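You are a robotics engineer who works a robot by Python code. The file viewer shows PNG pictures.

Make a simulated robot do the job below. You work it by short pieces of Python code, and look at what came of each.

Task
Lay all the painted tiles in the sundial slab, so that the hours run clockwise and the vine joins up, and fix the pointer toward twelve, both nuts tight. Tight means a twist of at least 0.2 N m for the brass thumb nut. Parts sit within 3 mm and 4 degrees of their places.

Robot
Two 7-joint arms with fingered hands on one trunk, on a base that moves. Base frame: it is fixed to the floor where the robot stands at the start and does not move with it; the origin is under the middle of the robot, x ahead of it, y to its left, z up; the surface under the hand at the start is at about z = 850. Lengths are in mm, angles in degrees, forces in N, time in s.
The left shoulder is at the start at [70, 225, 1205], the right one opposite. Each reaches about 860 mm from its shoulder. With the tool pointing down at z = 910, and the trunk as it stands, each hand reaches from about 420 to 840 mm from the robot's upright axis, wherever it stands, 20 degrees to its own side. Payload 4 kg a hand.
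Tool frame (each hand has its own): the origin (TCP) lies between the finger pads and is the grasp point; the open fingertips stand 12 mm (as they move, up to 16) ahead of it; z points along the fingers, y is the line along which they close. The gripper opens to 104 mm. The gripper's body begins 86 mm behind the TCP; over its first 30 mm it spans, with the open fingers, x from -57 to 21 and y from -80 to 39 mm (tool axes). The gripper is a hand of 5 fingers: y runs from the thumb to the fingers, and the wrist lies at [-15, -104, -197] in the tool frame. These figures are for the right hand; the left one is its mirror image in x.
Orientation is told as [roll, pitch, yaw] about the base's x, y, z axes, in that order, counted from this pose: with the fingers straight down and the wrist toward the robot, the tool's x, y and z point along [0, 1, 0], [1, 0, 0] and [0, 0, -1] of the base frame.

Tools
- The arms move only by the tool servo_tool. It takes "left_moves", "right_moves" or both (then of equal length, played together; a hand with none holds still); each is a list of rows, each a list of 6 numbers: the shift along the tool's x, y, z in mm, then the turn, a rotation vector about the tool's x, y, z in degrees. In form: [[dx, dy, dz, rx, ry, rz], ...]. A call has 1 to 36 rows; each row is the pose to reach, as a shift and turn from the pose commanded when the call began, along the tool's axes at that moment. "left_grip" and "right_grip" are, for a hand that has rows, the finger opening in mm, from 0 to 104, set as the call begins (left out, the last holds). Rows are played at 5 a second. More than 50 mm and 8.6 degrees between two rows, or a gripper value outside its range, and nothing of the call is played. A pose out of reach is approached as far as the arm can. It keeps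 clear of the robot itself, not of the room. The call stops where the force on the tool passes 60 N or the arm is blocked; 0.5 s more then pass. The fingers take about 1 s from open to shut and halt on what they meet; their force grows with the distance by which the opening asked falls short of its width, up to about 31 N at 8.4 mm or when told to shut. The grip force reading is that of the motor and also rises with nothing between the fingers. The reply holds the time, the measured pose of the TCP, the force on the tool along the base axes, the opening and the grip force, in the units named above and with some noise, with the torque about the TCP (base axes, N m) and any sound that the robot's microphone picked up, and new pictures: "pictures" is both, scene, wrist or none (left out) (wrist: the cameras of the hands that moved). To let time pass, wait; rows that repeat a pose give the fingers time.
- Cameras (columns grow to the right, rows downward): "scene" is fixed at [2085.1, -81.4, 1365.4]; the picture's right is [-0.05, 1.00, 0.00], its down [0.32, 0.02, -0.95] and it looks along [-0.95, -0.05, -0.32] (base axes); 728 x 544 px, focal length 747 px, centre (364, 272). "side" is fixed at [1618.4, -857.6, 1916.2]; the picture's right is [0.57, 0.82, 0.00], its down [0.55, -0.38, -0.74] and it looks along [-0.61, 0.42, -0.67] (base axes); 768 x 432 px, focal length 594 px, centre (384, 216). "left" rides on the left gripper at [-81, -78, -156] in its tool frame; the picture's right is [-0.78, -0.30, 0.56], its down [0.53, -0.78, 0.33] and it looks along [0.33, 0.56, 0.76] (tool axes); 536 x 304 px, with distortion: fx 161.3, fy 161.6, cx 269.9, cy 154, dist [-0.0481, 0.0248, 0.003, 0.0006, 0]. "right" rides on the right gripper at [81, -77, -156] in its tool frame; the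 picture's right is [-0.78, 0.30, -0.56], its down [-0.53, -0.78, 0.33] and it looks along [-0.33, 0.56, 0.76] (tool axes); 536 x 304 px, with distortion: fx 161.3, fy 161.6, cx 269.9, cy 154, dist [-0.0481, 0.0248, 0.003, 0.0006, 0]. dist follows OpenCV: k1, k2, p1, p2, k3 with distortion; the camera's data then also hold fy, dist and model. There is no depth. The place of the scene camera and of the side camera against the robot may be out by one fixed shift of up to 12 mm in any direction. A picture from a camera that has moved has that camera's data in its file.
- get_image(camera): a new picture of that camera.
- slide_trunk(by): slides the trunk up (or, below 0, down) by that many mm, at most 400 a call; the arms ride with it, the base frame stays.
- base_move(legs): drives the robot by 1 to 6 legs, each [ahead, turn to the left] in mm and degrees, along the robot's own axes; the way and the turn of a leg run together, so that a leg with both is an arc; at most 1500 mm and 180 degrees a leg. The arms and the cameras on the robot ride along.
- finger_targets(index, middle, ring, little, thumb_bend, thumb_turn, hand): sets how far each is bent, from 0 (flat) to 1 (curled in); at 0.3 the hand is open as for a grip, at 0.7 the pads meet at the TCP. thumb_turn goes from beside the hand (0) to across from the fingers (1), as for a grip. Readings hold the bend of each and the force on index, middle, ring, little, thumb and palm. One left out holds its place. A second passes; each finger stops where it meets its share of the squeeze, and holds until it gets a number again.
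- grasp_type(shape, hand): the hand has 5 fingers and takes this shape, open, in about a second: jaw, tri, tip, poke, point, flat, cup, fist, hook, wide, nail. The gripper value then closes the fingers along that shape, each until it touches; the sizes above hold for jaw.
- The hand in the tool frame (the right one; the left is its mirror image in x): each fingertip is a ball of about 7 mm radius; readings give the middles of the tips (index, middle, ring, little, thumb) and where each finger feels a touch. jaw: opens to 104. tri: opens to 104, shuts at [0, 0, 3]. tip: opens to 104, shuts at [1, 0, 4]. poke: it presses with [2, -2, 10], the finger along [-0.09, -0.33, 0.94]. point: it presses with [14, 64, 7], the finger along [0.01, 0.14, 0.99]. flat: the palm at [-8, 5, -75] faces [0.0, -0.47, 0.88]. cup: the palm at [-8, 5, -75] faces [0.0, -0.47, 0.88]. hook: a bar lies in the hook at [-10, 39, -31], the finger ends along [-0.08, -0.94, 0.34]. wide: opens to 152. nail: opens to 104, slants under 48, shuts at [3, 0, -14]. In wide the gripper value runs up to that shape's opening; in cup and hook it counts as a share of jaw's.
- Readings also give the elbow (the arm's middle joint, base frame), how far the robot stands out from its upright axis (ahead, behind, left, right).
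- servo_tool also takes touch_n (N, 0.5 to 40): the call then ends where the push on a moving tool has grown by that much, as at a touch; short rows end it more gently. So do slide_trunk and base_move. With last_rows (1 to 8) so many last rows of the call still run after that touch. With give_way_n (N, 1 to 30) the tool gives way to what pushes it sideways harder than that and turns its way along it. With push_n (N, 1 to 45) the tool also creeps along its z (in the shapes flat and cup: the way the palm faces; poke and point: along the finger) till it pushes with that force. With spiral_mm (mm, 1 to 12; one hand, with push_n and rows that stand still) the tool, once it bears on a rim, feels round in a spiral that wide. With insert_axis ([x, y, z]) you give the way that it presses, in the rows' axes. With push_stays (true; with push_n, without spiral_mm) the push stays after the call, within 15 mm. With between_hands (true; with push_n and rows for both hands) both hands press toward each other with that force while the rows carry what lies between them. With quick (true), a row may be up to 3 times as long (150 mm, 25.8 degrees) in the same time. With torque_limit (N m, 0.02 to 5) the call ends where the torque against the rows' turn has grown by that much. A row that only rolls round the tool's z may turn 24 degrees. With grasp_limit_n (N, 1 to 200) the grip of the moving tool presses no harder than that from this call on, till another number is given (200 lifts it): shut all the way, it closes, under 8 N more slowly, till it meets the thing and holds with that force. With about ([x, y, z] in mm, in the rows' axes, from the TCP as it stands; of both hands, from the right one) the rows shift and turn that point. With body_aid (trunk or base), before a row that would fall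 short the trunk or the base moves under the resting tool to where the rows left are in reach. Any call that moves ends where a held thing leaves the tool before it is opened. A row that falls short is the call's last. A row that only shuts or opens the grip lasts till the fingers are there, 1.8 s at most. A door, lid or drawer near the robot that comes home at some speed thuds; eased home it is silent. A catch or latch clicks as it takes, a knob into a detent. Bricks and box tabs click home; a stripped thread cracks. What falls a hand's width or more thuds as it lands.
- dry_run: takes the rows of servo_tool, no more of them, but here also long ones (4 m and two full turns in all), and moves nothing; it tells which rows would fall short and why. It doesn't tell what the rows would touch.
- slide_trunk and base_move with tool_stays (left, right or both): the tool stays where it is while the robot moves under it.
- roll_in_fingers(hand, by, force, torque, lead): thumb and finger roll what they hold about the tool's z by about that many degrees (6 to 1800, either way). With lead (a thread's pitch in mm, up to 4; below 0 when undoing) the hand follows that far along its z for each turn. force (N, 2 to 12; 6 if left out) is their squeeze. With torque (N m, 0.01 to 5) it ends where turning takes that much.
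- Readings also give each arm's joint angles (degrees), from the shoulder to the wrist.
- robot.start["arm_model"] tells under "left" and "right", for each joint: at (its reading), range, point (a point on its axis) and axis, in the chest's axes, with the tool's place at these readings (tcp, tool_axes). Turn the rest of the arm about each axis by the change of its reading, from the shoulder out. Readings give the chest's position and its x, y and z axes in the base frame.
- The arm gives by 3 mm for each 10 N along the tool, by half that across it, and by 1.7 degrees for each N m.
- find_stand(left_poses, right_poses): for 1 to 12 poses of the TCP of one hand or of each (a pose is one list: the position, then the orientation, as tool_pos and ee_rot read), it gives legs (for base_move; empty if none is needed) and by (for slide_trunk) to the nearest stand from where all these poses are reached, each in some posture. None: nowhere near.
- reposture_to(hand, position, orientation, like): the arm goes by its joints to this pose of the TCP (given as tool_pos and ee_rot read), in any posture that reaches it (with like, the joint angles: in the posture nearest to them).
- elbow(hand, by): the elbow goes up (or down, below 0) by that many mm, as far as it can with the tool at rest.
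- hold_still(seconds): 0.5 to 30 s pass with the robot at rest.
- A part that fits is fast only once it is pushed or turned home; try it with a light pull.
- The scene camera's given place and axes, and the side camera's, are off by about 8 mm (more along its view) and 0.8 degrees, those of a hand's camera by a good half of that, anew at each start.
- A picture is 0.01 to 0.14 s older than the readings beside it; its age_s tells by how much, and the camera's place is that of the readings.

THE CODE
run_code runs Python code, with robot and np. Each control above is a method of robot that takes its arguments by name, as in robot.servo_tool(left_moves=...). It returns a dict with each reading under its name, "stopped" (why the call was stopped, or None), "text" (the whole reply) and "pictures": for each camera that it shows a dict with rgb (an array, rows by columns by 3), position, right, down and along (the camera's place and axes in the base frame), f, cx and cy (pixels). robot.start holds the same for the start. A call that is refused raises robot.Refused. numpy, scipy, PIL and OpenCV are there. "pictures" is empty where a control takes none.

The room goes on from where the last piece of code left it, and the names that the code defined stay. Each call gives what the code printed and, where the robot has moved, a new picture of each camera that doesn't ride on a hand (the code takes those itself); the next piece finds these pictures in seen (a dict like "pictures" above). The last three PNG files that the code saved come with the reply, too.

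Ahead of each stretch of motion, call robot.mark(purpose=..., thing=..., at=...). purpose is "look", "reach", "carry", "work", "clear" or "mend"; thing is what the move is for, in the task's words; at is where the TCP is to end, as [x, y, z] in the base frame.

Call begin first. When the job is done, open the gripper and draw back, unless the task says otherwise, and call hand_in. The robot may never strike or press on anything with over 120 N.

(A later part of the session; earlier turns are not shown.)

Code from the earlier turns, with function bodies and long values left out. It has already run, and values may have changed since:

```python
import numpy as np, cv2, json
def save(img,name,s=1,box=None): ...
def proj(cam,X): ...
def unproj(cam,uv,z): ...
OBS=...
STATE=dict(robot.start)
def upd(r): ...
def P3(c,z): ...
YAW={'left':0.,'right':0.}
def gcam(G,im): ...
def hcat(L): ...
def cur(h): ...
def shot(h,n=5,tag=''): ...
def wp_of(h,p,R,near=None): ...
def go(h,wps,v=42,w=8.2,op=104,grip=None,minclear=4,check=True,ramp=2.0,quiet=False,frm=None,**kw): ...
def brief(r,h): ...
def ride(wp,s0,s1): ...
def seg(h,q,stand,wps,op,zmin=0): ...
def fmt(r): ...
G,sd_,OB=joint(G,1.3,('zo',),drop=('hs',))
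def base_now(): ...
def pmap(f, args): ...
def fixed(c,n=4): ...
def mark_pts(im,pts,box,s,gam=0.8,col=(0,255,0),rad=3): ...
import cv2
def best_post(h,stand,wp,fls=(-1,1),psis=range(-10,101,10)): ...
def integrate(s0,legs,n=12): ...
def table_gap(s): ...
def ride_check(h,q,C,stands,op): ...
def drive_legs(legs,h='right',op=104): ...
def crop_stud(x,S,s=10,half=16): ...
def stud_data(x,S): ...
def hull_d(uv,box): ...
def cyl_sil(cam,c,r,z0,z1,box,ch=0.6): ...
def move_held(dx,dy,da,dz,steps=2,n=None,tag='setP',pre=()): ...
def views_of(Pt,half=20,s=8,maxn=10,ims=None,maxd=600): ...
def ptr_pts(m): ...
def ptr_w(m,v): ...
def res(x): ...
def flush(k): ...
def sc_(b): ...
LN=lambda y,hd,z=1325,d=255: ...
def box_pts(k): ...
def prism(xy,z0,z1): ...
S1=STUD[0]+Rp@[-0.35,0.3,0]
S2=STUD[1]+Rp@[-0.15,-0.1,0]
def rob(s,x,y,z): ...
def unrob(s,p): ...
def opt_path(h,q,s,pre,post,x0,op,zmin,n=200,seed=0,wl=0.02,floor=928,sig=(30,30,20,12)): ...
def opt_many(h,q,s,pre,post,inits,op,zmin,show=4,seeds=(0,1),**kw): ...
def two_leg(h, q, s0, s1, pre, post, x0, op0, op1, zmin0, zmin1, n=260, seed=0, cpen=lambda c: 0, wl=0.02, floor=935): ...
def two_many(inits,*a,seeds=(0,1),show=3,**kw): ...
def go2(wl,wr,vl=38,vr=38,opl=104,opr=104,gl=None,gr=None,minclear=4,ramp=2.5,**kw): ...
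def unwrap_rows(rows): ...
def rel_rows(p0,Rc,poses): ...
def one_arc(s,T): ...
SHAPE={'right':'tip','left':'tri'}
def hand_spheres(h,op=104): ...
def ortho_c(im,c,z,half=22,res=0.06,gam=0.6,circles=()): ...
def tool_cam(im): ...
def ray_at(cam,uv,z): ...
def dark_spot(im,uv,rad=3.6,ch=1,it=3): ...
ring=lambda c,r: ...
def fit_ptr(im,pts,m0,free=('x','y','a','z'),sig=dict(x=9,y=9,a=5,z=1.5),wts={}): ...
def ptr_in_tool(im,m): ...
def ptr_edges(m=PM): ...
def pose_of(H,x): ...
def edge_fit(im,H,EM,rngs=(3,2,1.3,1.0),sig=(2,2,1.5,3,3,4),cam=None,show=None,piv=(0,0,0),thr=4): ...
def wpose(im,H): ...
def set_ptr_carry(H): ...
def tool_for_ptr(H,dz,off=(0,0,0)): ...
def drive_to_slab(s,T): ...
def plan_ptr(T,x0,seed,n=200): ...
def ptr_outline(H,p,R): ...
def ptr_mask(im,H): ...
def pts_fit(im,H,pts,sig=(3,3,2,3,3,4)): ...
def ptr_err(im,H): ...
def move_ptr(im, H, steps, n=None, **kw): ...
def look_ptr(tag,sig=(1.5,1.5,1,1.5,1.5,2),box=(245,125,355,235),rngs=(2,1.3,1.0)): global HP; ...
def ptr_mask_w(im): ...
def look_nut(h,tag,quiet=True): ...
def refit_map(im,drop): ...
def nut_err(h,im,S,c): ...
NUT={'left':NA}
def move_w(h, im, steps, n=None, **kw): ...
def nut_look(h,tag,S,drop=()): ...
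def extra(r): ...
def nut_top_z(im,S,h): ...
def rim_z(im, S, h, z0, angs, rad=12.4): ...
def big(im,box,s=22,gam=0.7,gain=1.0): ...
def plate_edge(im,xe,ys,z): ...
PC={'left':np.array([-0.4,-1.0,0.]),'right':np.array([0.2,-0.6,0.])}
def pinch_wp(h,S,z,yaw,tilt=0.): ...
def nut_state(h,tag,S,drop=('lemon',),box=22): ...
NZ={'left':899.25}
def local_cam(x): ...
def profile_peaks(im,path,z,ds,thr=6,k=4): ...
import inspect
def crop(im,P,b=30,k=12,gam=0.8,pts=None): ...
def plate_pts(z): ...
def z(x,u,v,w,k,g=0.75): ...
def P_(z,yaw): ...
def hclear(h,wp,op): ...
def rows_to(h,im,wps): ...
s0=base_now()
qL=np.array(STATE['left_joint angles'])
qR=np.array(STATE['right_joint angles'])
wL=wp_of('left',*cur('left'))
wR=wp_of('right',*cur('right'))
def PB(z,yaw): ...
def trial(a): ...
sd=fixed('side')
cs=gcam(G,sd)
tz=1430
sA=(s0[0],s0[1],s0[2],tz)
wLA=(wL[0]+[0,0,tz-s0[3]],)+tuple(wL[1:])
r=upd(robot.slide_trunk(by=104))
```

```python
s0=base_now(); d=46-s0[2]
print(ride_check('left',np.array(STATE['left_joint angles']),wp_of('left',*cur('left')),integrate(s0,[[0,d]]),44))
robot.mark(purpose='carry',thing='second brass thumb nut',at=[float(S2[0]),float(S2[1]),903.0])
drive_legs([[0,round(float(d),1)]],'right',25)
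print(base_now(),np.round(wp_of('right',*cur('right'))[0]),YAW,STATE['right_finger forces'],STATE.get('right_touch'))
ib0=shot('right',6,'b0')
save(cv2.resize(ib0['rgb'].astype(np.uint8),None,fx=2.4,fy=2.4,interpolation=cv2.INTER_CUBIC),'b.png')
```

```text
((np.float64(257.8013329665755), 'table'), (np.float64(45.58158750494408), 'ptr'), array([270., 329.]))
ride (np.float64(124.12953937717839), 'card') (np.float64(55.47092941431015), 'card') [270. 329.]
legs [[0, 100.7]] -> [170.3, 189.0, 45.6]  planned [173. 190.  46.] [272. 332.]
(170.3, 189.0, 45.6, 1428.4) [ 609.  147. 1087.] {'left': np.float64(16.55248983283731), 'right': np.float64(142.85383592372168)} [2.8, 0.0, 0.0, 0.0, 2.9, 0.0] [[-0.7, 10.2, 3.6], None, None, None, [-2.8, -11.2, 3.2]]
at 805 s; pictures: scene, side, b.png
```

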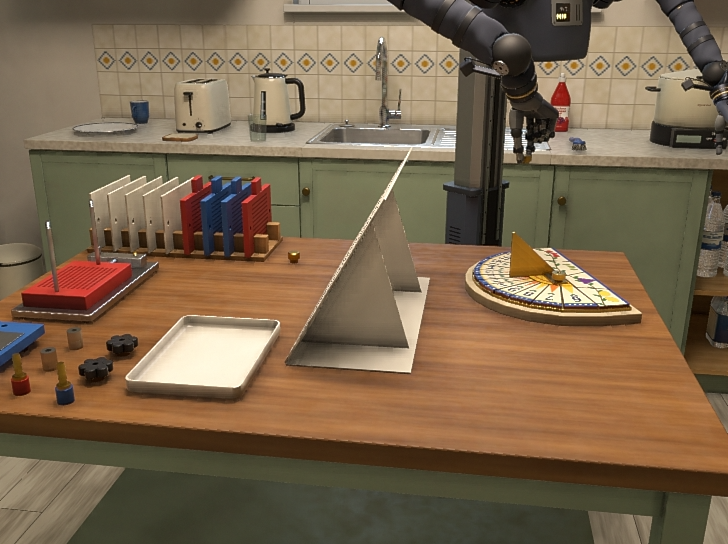

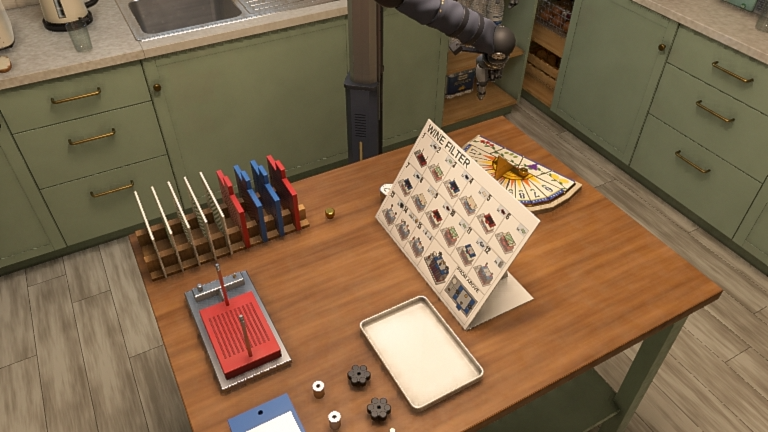

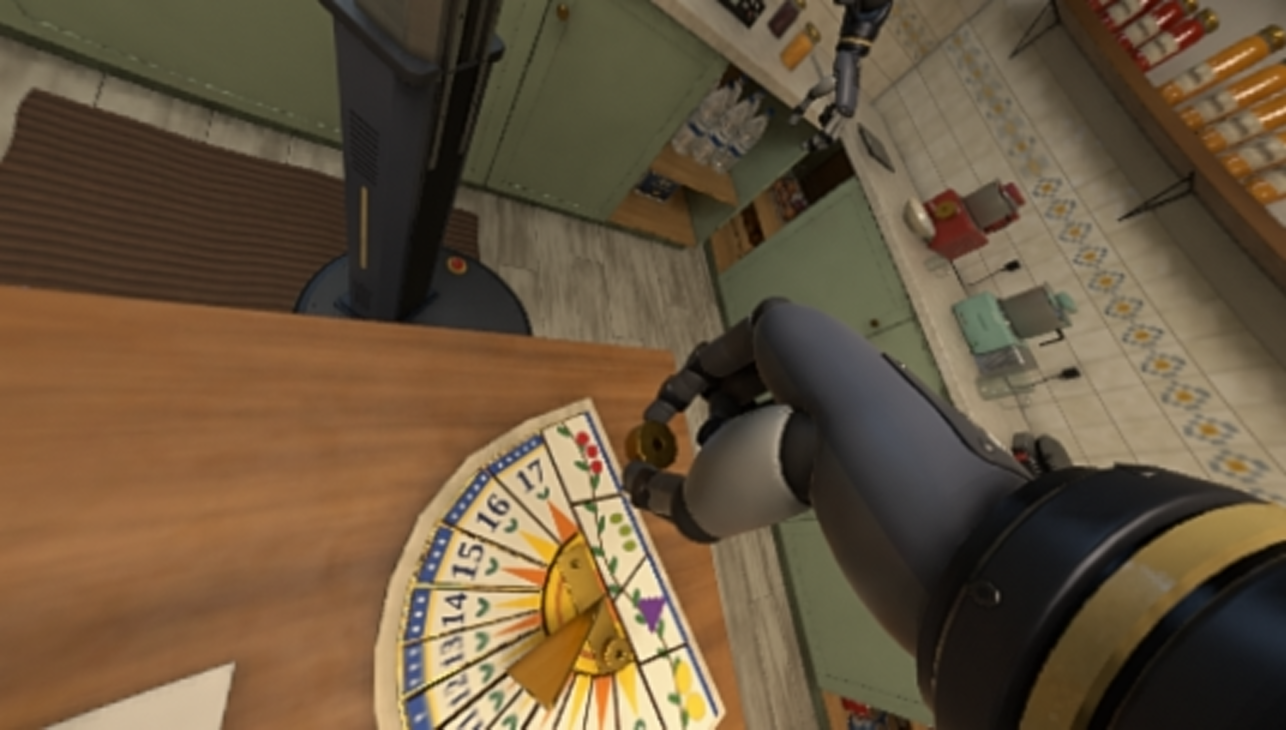

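```python
ib0=shot('right',12,'b0')
tc=tool_cam(ib0)
def ring(c,ax,r,n=48):
    ax=np.array(ax,float); ax/=np.linalg.norm(ax); e1=np.cross(ax,[0,1,0]); e1/=np.linalg.norm(e1); e2=np.cross(ax,e1); t=np.linspace(0,2*np.pi,n,endpoint=False)
    return np.array(c)+r*(np.outer(np.cos(t),e1)+np.outer(np.sin(t),e2))
def over(im,cam,sets,box,k=18,gam=0.55):
    x0,y0,x1,y1=box; a=im['rgb'][y0:y1,x0:x1].astype(float); a=(255*np.clip(a/a.max(),0,1)**gam).astype(np.uint8); a=np.ascontiguousarray(cv2.resize(a,None,fx=k,fy=k,interpolation=cv2.INTER_CUBIC))
    for P,col in sets:
        for u,v in np.array(proj(cam,P)).reshape(-1,2): cv2.circle(a,(int((u-x0+0.5)*k),int((v-y0+0.5)*k)),2,col,-1)
    return a
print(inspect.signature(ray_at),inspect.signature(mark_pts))
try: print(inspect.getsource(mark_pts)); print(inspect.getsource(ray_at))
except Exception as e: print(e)
uv=dark_spot(ib0,np.array([273.5,184.6])); print(uv,[np.round(unproj(tc,uv,z_),2) for z_ in (-4,-2,0,2)])
box=(252,164,292,204)
c=np.array(unproj(tc,uv,-1.5)).ravel()
save(hcat([over(ib0,tc,[],box),over(ib0,tc,[(ring(c,[0,0,1],12.0),(0,255,0)),(ring(c+[0,0,11],[0,0,1],12.5),(255,0,0))],box)]),'b.png')
```

```text
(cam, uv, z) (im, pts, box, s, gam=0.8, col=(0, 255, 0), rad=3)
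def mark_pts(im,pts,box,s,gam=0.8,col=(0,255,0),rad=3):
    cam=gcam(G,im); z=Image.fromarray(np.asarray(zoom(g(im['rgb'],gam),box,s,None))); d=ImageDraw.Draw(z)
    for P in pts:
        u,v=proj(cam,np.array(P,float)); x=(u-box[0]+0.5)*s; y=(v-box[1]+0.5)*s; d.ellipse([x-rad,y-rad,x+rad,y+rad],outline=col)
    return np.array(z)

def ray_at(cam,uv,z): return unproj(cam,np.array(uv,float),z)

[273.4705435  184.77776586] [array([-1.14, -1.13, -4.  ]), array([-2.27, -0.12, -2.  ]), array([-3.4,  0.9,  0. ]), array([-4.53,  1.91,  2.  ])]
at 805 s; pictures: b.png
```

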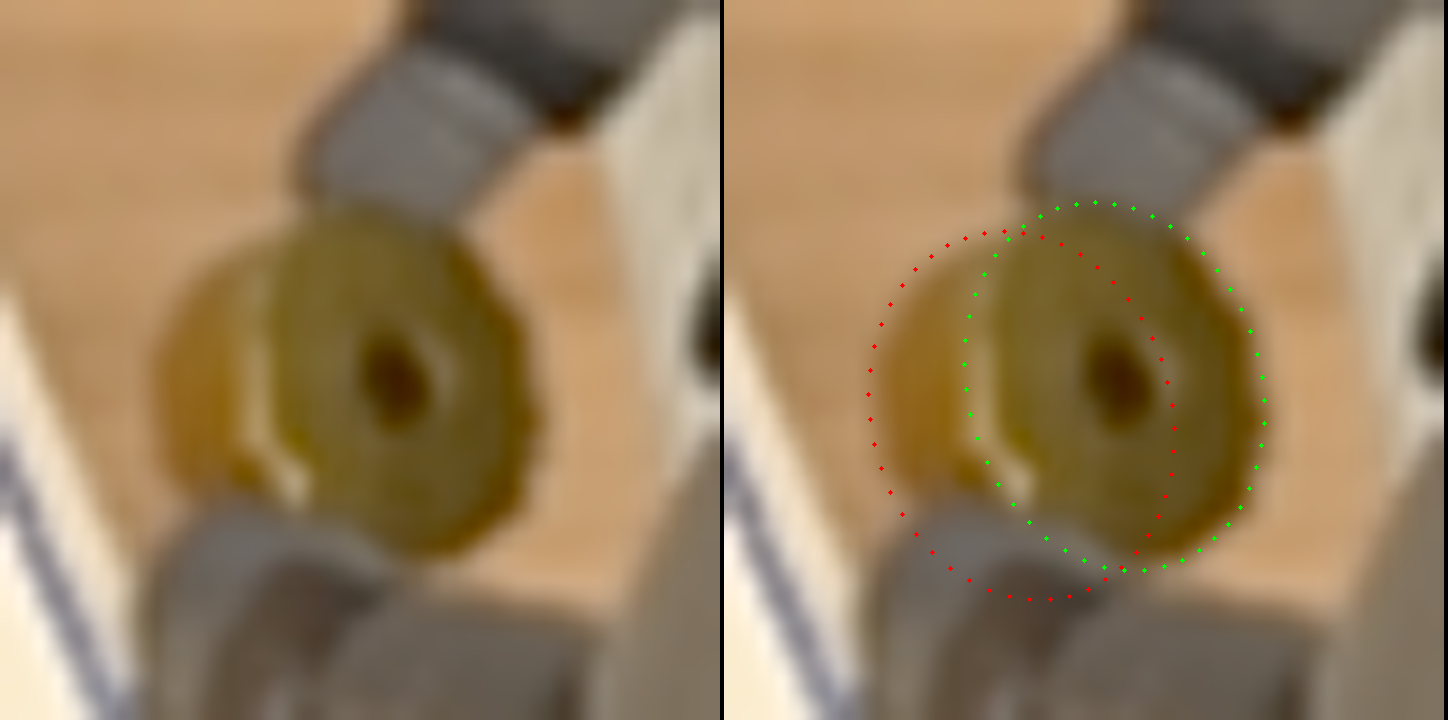

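```python
NUT['right']=np.array([-1.7,-0.6,9.3]); PC['right']=np.array([-1.7,-0.6,0.]); NZ['right']=902.
s1=base_now(); qR=np.array(STATE['right_joint angles']); wR=wp_of('right',*cur('right'))
h0=PB(913,107)
wps=[(P3(h0[0][:2],1000)+[-28,-9,0],119,0),(P3(h0[0][:2],945)+[-5,-1,0],109,0),h0]
q3,r1=seg('right',qR,s1,[wR]+wps,25); print(fmt(r1))
robot.mark(purpose='carry',thing='second brass thumb nut',at=[float(v) for v in PB(899.5,107)[0]])
r=go('right',wps,v=26,op=25,ramp=2.5,minclear=8)
ib1,e=nut_look('right','b1',S2)
save(cv2.resize(ib1['rgb'].astype(np.uint8),None,fx=2.4,fy=2.4,interpolation=cv2.INTER_CUBIC),'b.png')
```

```text
m34(J4) arm 61 card hand 8 stud2 body 213 err 1 dq 4 n 6 q [30, 76, -81, 93, -50, 23, 90]
rows 10 clear (8.0, 'stud2', 0.96) t 807.3 stopped in row 8 (right hand): the held thing left the tool; the commanded pose is now the | [660.4 176.1 989.2] yaw 115.9 read [660.6, 176.8, 990.5] F [-0.4, 0.0, 0.0] gap 11.2 ff [0.0, 0.0, 0.1] q [ 35  85 -78 106 -59  32  97] elb [ 634 -126 1392] ['heard: thud', 'stops so far: 1']
strips 23 0.21 tool [658.  176.5 988.8] [ -0.29  -0.15 115.76] sd [0.42 0.42 0.26 0.08 0.08 0.04]
bore px [273.27 189.37] nut bottom [-23.87  -6.96 979.54]
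at 807 s; pictures: scene, side, a.png, b.png
```

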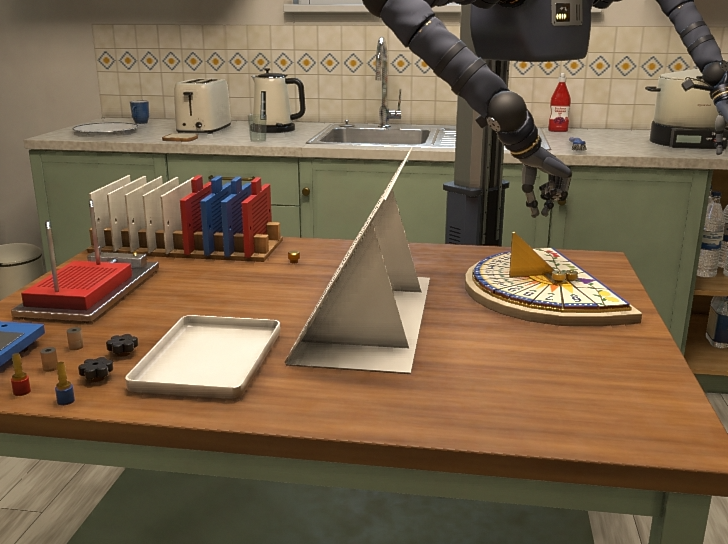

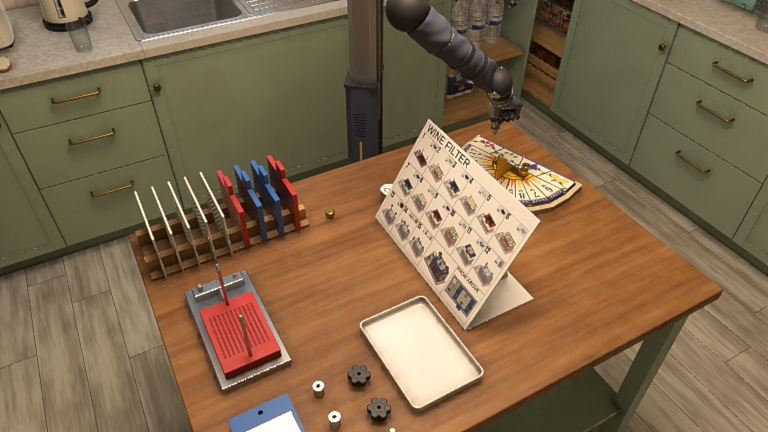

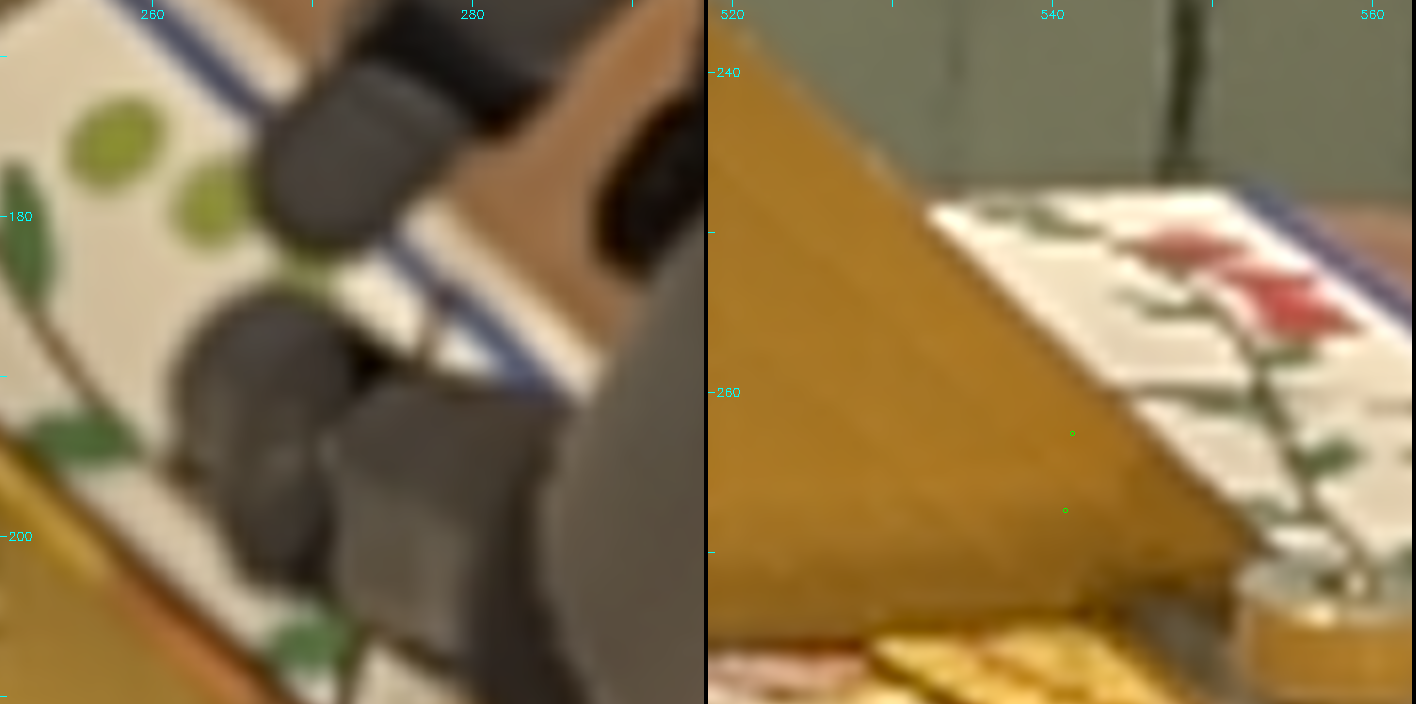

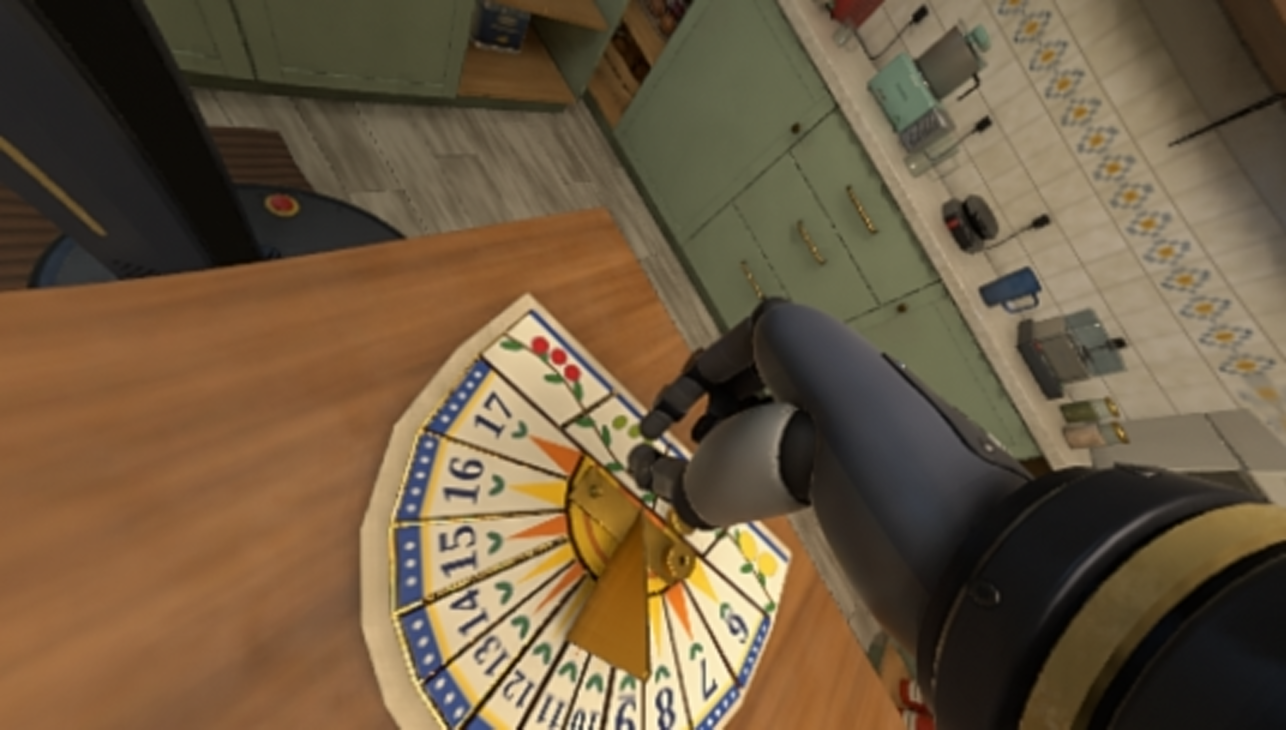

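```python
sc=fixed('scene'); sd=fixed('side')
a=np.mean([robot.get_image(camera='scene')['pictures']['scene']['rgb'].astype(float) for i in range(8)],0)
b=np.mean([robot.get_image(camera='side')['pictures']['side']['rgb'].astype(float) for i in range(8)],0)
save(hcat([z(a,565,275,30,12,0.9),z(b,527,168,30,12,0.9)]),'b.png')
save(mark_pts(ib1,[],(230,170,330,270),9,gam=0.7),'c.png')
```

```text
at 807 s; pictures: b.png, c.png
```

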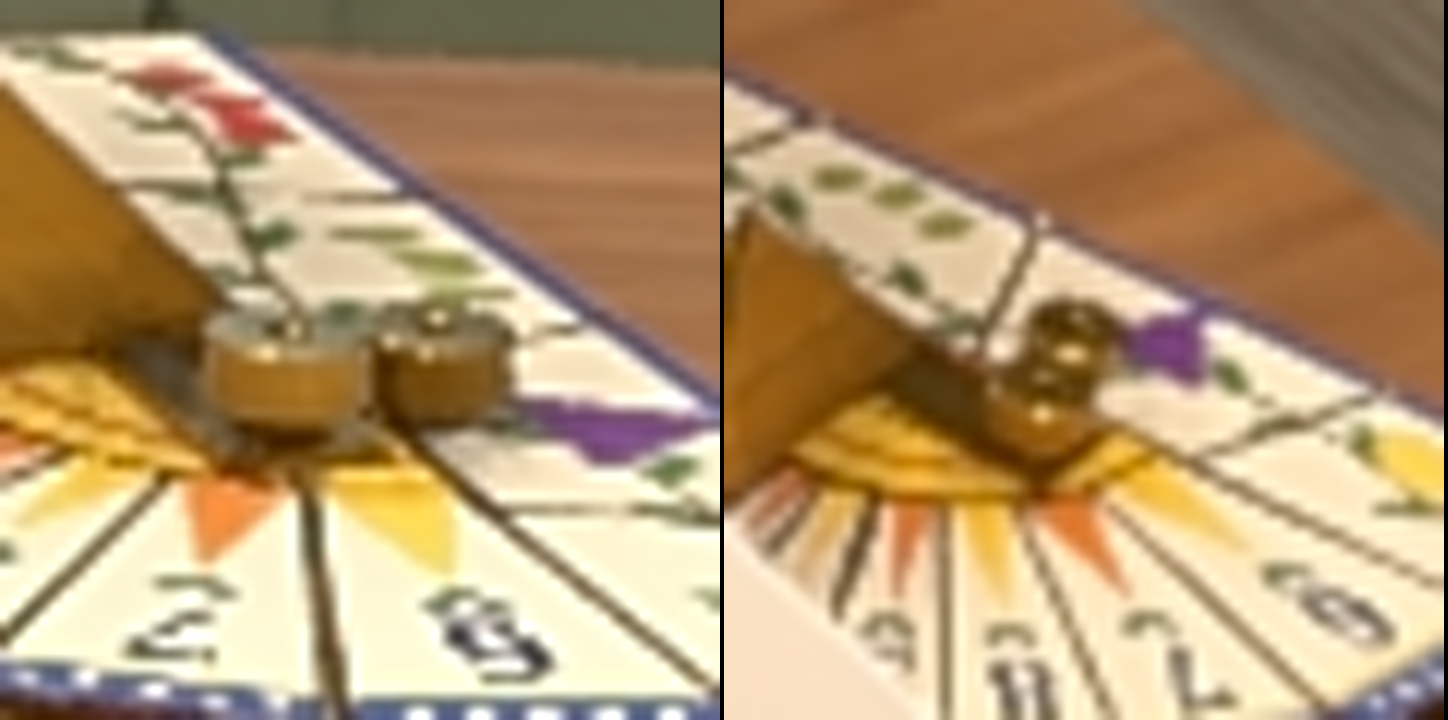

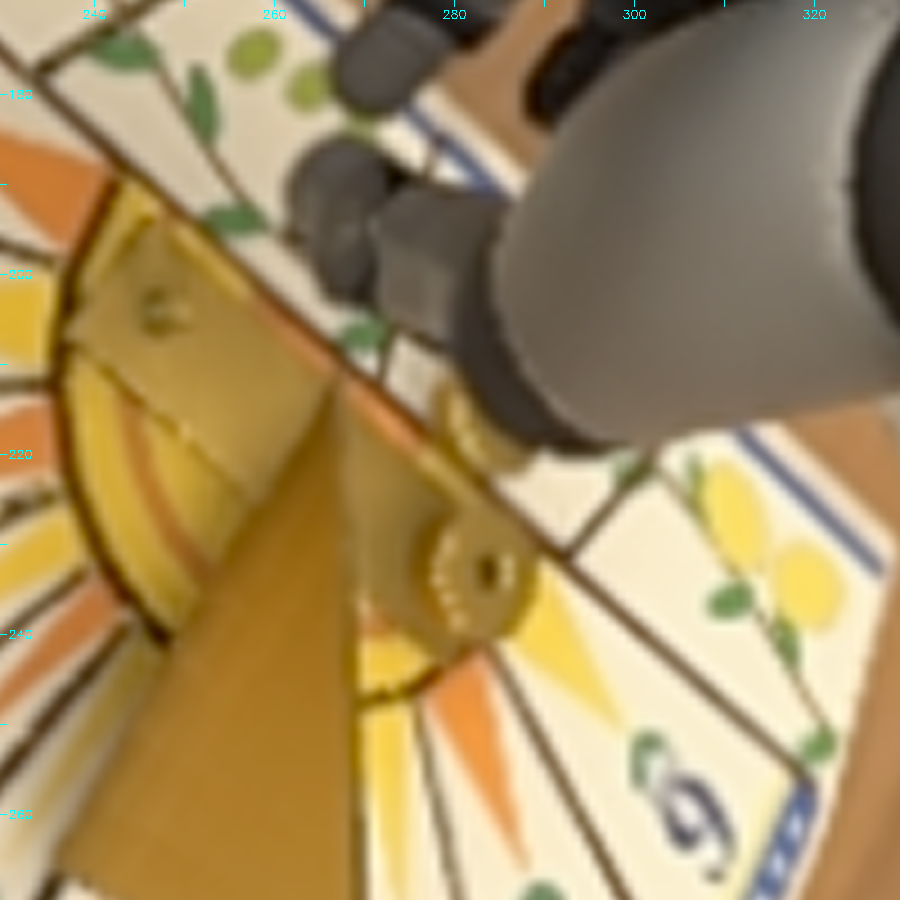

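```python
scA=dict(sc); scA['rgb']=np.mean([robot.get_image(camera='scene')['pictures']['scene']['rgb'].astype(float) for i in range(20)],0)
sdA=dict(sd); sdA['rgb']=np.mean([robot.get_image(camera='side')['pictures']['side']['rgb'].astype(float) for i in range(20)],0)
cS=gcam(G,sc); cD=gcam(G,sd); cH=gcam(G,ib1)
for zz in (891,895.4): print(zz,np.round(unproj(cS,np.array([571.0,272.0]),zz),1),np.round(unproj(cD,np.array([525.7,164.8]),zz),1))
print('A',proj(cS,S1+[0,0,898.8]),proj(cD,S1+[0,0,898.8]),proj(cH,S1+[0,0,898.8]))
def rings(c,z0,up=True):
    c=np.array(c[:2]); 
    if up: return [(ring(P3(c,z0+15.2),[0,0,1],12,36),(0,255,0)),(ring(P3(c,z0+4.2),[0,0,1],12.5,36),(255,0,0)),(ring(P3(c,z0),[0,0,1],7.5,24),(0,80,255))]
    return [(ring(P3(c,z0+11),[0,0,1],12.5,36),(0,255,0)),(ring(P3(c,z0),[0,0,1],12,36),(255,0,0)),(ring(P3(c,z0+15.2),[0,0,1],7.5,24),(0,80,255))]
NB=(np.array(unproj(cS,np.array([571.0,272.0]),895.4)).ravel()*[0,1,1]+np.array(unproj(cD,np.array([525.7,164.8]),895.4)).ravel()*[1,0,0]); print(NB)
bS=(548,260,584,290); bD=(514,156,540,186); bH=(266,206,296,246)
row=lambda sets: hcat([over(scA,cS,sets,bS,16,0.9),over(sdA,cD,sets,bD,16,0.8),over(ib1,cH,sets,bH,12,0.8)])
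save(np.vstack([row([]),row(rings(S1,883.5)+rings(NB,880.2))]),'b.png')
```

```text
891 [730.9 231.6 891. ] [741.3 232.7 891. ]
895.4 [743.6 228.6 895.4] [745.1 228.  895.4]
A [558.63845778 273.29700633] [523.42515683 170.04096439] [283.91207516 232.93885614]
[745.13209737 228.61864097 895.4       ]
at 807 s; pictures: b.png
```

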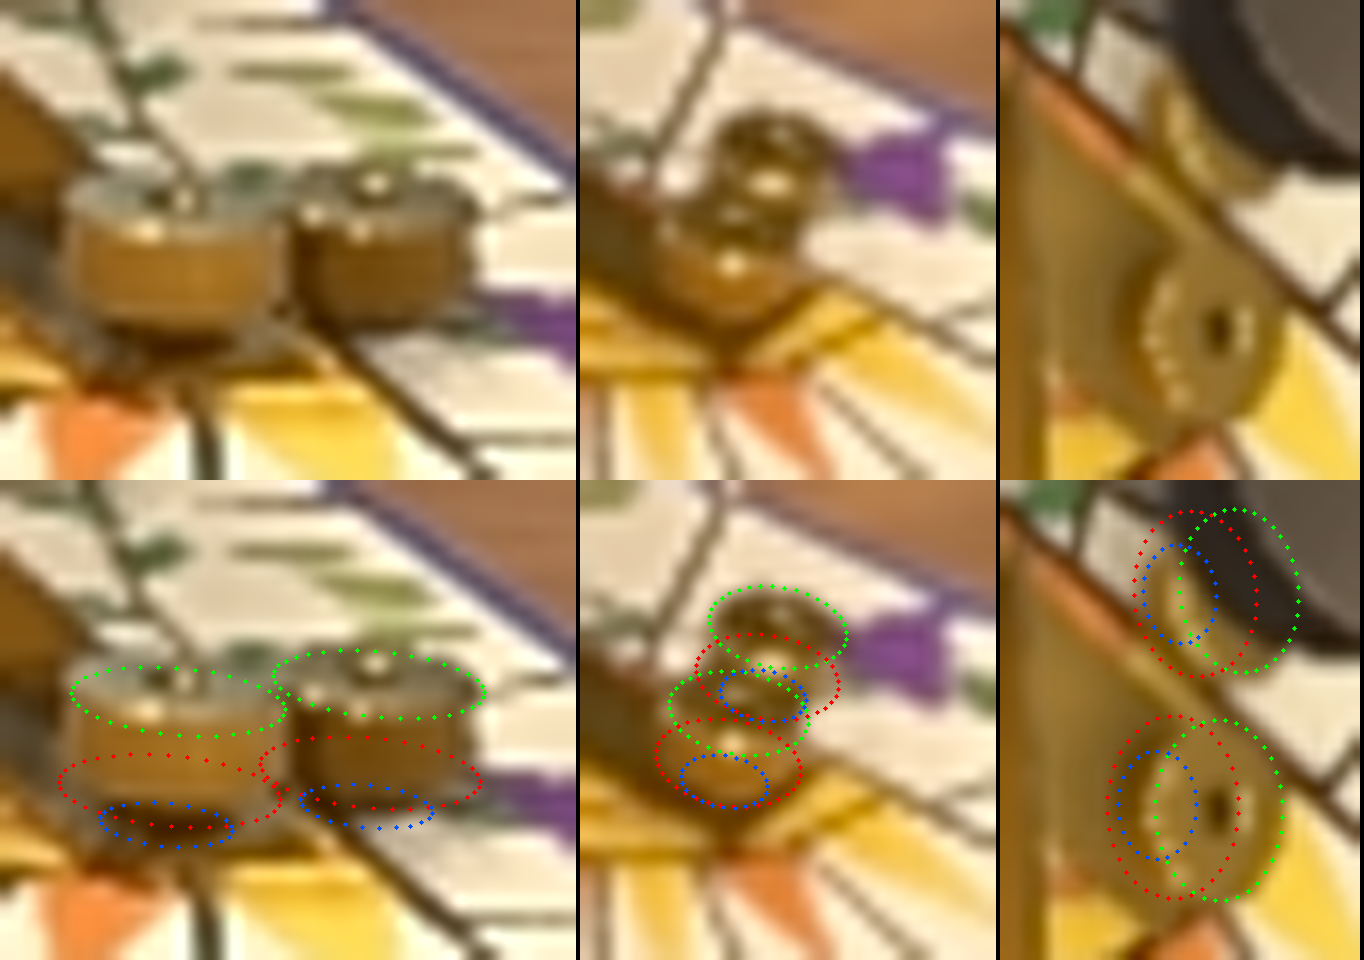

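```python
print({k:(type(v).__name__,np.shape(v) if not isinstance(v,(dict,tuple,list)) else len(v)) for k,v in OBS.items()})
NBxy=np.array([744.,229.5,0])
PC['right']=np.array([0.2,-0.6,0.])
def PN(z,yaw): return pinch_wp('right',NBxy,z,yaw,0.)
s1=base_now(); qR=np.array(STATE['right_joint angles']); wR=wp_of('right',*cur('right'))
for yaw in (65,40,25,13,0,-10):
    path=[wR,(P3(NBxy[:2],985)+[-25,-10,0],(wR[1]+2*yaw)/3,0),PN(935,yaw),PN(893,yaw)]
    q3,r1=seg('right',qR,s1,path,45); print(yaw,fmt(r1),hclear('right',PN(893,yaw),42))
```

```text
{'card': ('ndarray', (12, 4)), 'cardfoot': ('ndarray', (12, 4)), 'rack': ('ndarray', (12, 4)), 'racktab': ('ndarray', (12, 4)), 'rackfoot': ('ndarray', (12, 4)), 'press': ('ndarray', (12, 4)), 'plate': ('ndarray', (12, 4)), 'manif': ('ndarray', (6, 4)), 'rod1': ('ndarray', (28, 4)), 'rod2': ('ndarray', (28, 4)), 'gauge': ('ndarray', (28, 4)), 'cap': ('ndarray', (28, 4)), 'knob1': ('ndarray', (18, 4)), 'knob2': ('ndarray', (28, 4)), 'sp1': ('ndarray', (18, 4)), 'sp2': ('ndarray', (28, 4)), 'tray': ('ndarray', (12, 4)), 'blue': ('ndarray', (12, 4)), 'stud1': ('ndarray', (28, 4)), 'stud2': ('ndarray', (28, 4)), 'spigot': ('ndarray', (18, 4)), 'nipple': ('ndarray', (18, 4)), 'ptr': ('ndarray', (6, 4))}
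65 m1(J7) arm 22 card hand 1 ptr body 245 err 1 dq 39 n 7 q [-10, 48, -14, 91, -125, 35, 165] {'stud1': 16.9, 'stud2': 31.5, 'ptr': 1.6}
40 m1(J7) arm 34 card hand -1 ptr body 226 err 1 dq 71 n 10 q [-11, 13, 17, 97, -158, 54, 169] {'stud1': 17.6, 'stud2': 29.0, 'ptr': -0.9}
25 m1(J5) arm 41 card hand 3 ptr body 218 err 22 dq 67 n 11 q [-9, 3, 25, 98, -163, 54, 171] {'stud1': 17.6, 'stud2': 29.0, 'ptr': 3.6}
13 m1(J5) arm 46 card hand 7 ptr body 213 err 47 dq 56 n 12 q [-8, -3, 33, 98, -163, 52, 171] {'stud1': 17.6, 'stud2': 33.4, 'ptr': 7.5}
0 m1(J5) arm 47 card hand 12 ptr body 208 err 72 dq 48 n 14 q [-6, -11, 40, 99, -163, 48, 171] {'stud1': 17.6, 'ptr': 11.6}
-10 m1(J5) arm 45 card hand 8 ptr body 205 err 89 dq 44 n 15 q [-4, -17, 47, 99, -163, 43, 171] {'stud1': 16.1, 'ptr': 8.4}
at 807 s; pictures: none, as the robot has not moved
```

```python
for yaw in (130,150,166,175,185,195):
    path=[wR,(P3(NBxy[:2],985)+[-25,-10,0],(wR[1]+2*yaw)/3,0),PN(935,yaw),PN(893,yaw)]
    q3,r1=seg('right',qR,s1,path,45); print(yaw,fmt(r1),hclear('right',PN(893,yaw),42))
PCL=PC['left'].copy()
for yaw in range(-130,131,10):
    o=[]
    for sh,op in (('tip',33),('tri',36)):
        SHAPE['left']=sh; d=hclear('left',pinch_wp('left',S2,898.5,yaw,0.),op); o.append(d.get('ptr'))
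    SHAPE['left']='tri'
    print(yaw,o,end=' | ')
    for hd in (-70,-55,-40,-20,0):
        bp=best_post('left',(s1[0],s1[1],hd,1380),pinch_wp('left',S2,898.5,yaw,0.))
        print(hd,(bp[1:] if bp[1] is not None else None),end=' ')
    print()
```

```text
130 m49(J4) arm 71 card hand -5 stud1 body 277 err 1 dq 6 n 6 q [38, 59, -74, 65, -56, 54, 74] {'stud1': -3.5, 'ptr': 26.8}
150 m45(J4) arm 77 card hand 5 stud1 body 282 err 1 dq 8 n 6 q [42, 53, -75, 57, -62, 68, 60] {'stud1': 5.2, 'ptr': 24.9}
166 m37(J6) arm 85 card hand 12 stud1 body 279 err 1 dq 7 n 7 q [45, 48, -77, 52, -68, 77, 49] {'stud1': 11.6, 'stud2': 39.9, 'ptr': 18.3}
175 m32(J6) arm 85 card hand 15 ptr body 279 err 1 dq 7 n 8 q [47, 46, -78, 50, -71, 81, 43] {'stud1': 15.4, 'stud2': 33.6, 'ptr': 14.1}
185 m28(J6) arm 86 card hand 9 ptr body 278 err 1 dq 6 n 9 q [49, 44, -79, 49, -75, 85, 37] {'stud1': 19.5, 'stud2': 29.0, 'ptr': 9.2}
195 m24(J6) arm 86 card hand 6 ptr body 279 err 1 dq 6 n 10 q [50, 42, -81, 48, -79, 88, 31] {'stud1': 23.2, 'stud2': 29.0, 'ptr': 5.8}
-130 [7.7, 7.7] | -70 (1, 20, 50, 2, 155) -55 (1, 50, 57, 4, 155) -40 (-1, 70, 41, 5, 155) -20 (-1, 70, 32, 5, 155) 0 (-1, 100, 27, 2, 155) 
-120 [1.1, 1.1] | -70 (1, 20, 39, 3, 155) -55 (1, 50, 54, 4, 155) -40 (-1, 60, 30, 5, 155) -20 (-1, 70, 33, 5, 155) 0 (-1, 80, 30, 2, 155) 
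-110 [0.6, 0.6] | -70 (1, 10, 49, 2, 155) -55 (1, 40, 1, 3, 155) -40 (-1, 60, 33, 5, 155) -20 (-1, 70, 36, 5, 155) 0 (-1, 80, 34, 2, 155) 
-100 [-1.9, -1.9] | -70 (1, 10, 48, 4, 155) -55 (-1, 100, -3, 3, 155) -40 (-1, 60, 41, 5, 155) -20 (-1, 70, 42, 5, 155) 0 (-1, 80, 38, 2, 155) 
-90 [-7.7, -7.7] | -70 (1, 10, 42, 3, 155) -55 (1, 40, 45, 4, 155) -40 (-1, 60, 49, 3, 155) -20 (-1, 60, 30, 3, 155) 0 (-1, 70, 34, 5, 155) 
-80 [-3.1, -3.1] | -70 (1, 10, 34, 3, 155) -55 (-1, 40, 2, 3, 155) -40 (-1, 60, 47, 4, 155) -20 (-1, 70, 43, 3, 155) 0 (-1, 70, 37, 3, 155) 
-70 [0.9, 0.9] | -70 (1, 10, 27, 3, 155) -55 (-1, 100, -2, 3, 155) -40 (-1, 60, 44, 4, 155) -20 (-1, 70, 42, 3, 155) 0 (-1, 70, 36, 3, 155) 
-60 [4.8, 2.7] | -70 (-1, 10, 23, 3, 155) -55 (-1, 100, -4, 3, 155) -40 (-1, 60, 41, 4, 155) -20 (-1, 70, 40, 3, 155) 0 (-1, 70, 35, 3, 155) 
-50 [4.4, -4.8] | -70 (-1, 10, 20, 3, 155) -55 (-1, 40, -2, 1, 155) -40 (-1, 60, 39, 4, 155) -20 (-1, 70, 39, 3, 155) 0 (-1, 70, 34, 3, 155) 
-40 [3.5, -2.8] | -70 (1, 0, 22, 5, 155) -55 (-1, 40, 32, 4, 155) -40 (-1, 60, 37, 4, 155) -20 (-1, 70, 37, 3, 155) 0 (-1, 70, 33, 3, 155) 
-30 [0.2, -2.3] | -70 (-1, 10, 23, 7, 155) -55 (-1, 40, 28, 3, 155) -40 (-1, 60, 35, 4, 155) -20 (-1, 70, 35, 3, 155) 0 (-1, 70, 32, 3, 155) 
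-20 [1.2, -4.5] | -70 (-1, 10, 17, 7, 155) -55 (-1, 50, 30, 4, 155) -40 (-1, 60, 31, 3, 155) -20 (-1, 70, 34, 3, 155) 0 (-1, 70, 32, 3, 155) 
-10 [3.7, 0.0] | -70 (-1, 90, -4, 2, 155) -55 (-1, 50, 29, 4, 155) -40 (-1, 70, 35, 4, 155) -20 (-1, 70, 32, 3, 155) 0 (-1, 70, 31, 3, 155) 
0 [1.6, 2.0] | -70 (-1, 20, 1, 3, 155) -55 (-1, 60, 29, 4, 155) -40 (-1, 70, 35, 4, 155) -20 (-1, 70, 32, 3, 155) 0 (-1, 70, 30, 2, 155) 
10 [1.3, -0.7] | -70 (-1, 30, 10, 7, 155) -55 (-1, 70, 30, 4, 155) -40 (-1, 70, 34, 7, 155) -20 (-1, 70, 31, 3, 155) 0 (-1, 80, 30, 2, 155) 
20 [4.7, -0.6] | -70 (-1, 40, 3, 1, 155) -55 (-1, 70, 27, 7, 155) -40 (-1, 80, 27, 6, 155) -20 (-1, 70, 31, 3, 155) 0 (-1, 90, 30, 2, 155) 
30 [7.4, 3.2] | -70 (-1, 50, 8, 7, 155) -55 (-1, 80, 22, 6, 155) -40 (-1, 80, 23, 6, 155) -20 (-1, 80, 28, 6, 155) 0 (-1, 100, 28, 6, 155) 
40 [8.7, 4.0] | -70 (1, 40, 18, 5, 149) -55 (1, 60, 22, 5, 149) -40 (1, 70, 26, 5, 149) -20 (1, 70, 30, 6, 149) 0 (-1, 100, 24, 6, 149) 
50 [10.7, 5.0] | -70 (1, 50, 24, 5, 136) -55 (1, 60, 29, 6, 136) -40 (1, 70, 25, 6, 136) -20 (1, 70, 28, 6, 136) 0 (-1, 90, 20, 2, 136) 
60 [13.3, 6.8] | -70 (1, 50, 33, 5, 124) -55 (1, 60, 30, 6, 124) -40 (1, 60, 25, 3, 124) -20 (1, 70, 27, 6, 124) 0 (-1, 100, 18, 6, 124) 
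70 [16.4, 9.3] | -70 (1, 50, 36, 6, 116) -55 (1, 60, 31, 6, 116) -40 (1, 60, 26, 3, 116) -20 (1, 70, 26, 6, 116) 0 (-1, 100, 15, 2, 116) 
80 [19.9, 12.4] | -70 (1, 50, 38, 6, 110) -55 (1, 60, 32, 6, 110) -40 (1, 60, 27, 3, 110) -20 (1, 60, 26, 3, 110) 0 (-1, 100, 12, 2, 110) 
90 [22.7, 16.1] | -70 (1, 50, 38, 3, 108) -55 (1, 60, 33, 6, 108) -40 (1, 60, 28, 3, 108) -20 (1, 60, 27, 3, 108) 0 (-1, 100, 9, 2, 108) 
100 [18.6, 18.6] | -70 (1, 50, 39, 3, 108) -55 (1, 60, 34, 6, 108) -40 (1, 60, 29, 3, 108) -20 (1, 60, 28, 3, 108) 0 (-1, 100, 5, 2, 108) 
110 [11.6, 11.6] | -70 (1, 50, 42, 6, 112) -55 (1, 60, 35, 6, 112) -40 (1, 60, 30, 3, 112) -20 (1, 60, 28, 6, 112) 0 (-1, 100, 0, 2, 112) 
120 [10.8, 10.8] | -70 (1, 50, 44, 6, 119) -55 (1, 60, 36, 6, 119) -40 (1, 60, 32, 3, 119) -20 (1, 60, 28, 6, 119) 0 None 
130 [8.3, 7.9] | -70 (1, 50, 45, 6, 129) -55 (1, 60, 37, 6, 129) -40 (1, 60, 33, 3, 129) -20 (1, 60, 28, 6, 129) 0 None
at 807 s; pictures: none, as the robot has not moved
```

```python
robot.mark(purpose='mend',thing='second brass thumb nut (fallen on the slab)',at=[744.,229.,937.])
wps=[(P3(NBxy[:2],972)+[-35,-20,0],126,0),PN(937,138)]
r=go('right',wps,v=30,op=60,grip=60,ramp=2.5,minclear=8)
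ib2=look_nut('right','b2')
cH=gcam(G,ib2); u,v=proj(cH,P3(NBxy[:2],890)); u,v=int(u),int(v); bx=(u-30,v-24,u+24,v+36)
save(hcat([over(ib2,cH,[],bx,14,0.7),over(ib2,cH,rings(S1,883.5)+rings(NBxy,880.2,False),bx,14,0.7)]),'b.png')
save(cv2.resize(ib2['rgb'].astype(np.uint8),None,fx=2.4,fy=2.4,interpolation=cv2.INTER_CUBIC),'c.png')
```

```text
rows 6 clear (28.3, 'ptr', 0.73) t 809.0  | [745.4 229.4 936. ] yaw 138.6 read [744.1, 230.5, 937.1] F [-0.4, -0.7, -0.5] gap 60.0 ff [0.0, 0.1, 0.0] q [ 42  61 -74  70 -59  62  73] elb [ 664  -28 1302] ['stops so far: 1']
strips 44 0.14 tool [742.9 231.3 936.6] [ -0.25  -0.23 138.45] sd [0.26 0.26 0.17 0.06 0.07 0.04]
at 809 s; pictures: scene, side, b.png, c.png
```

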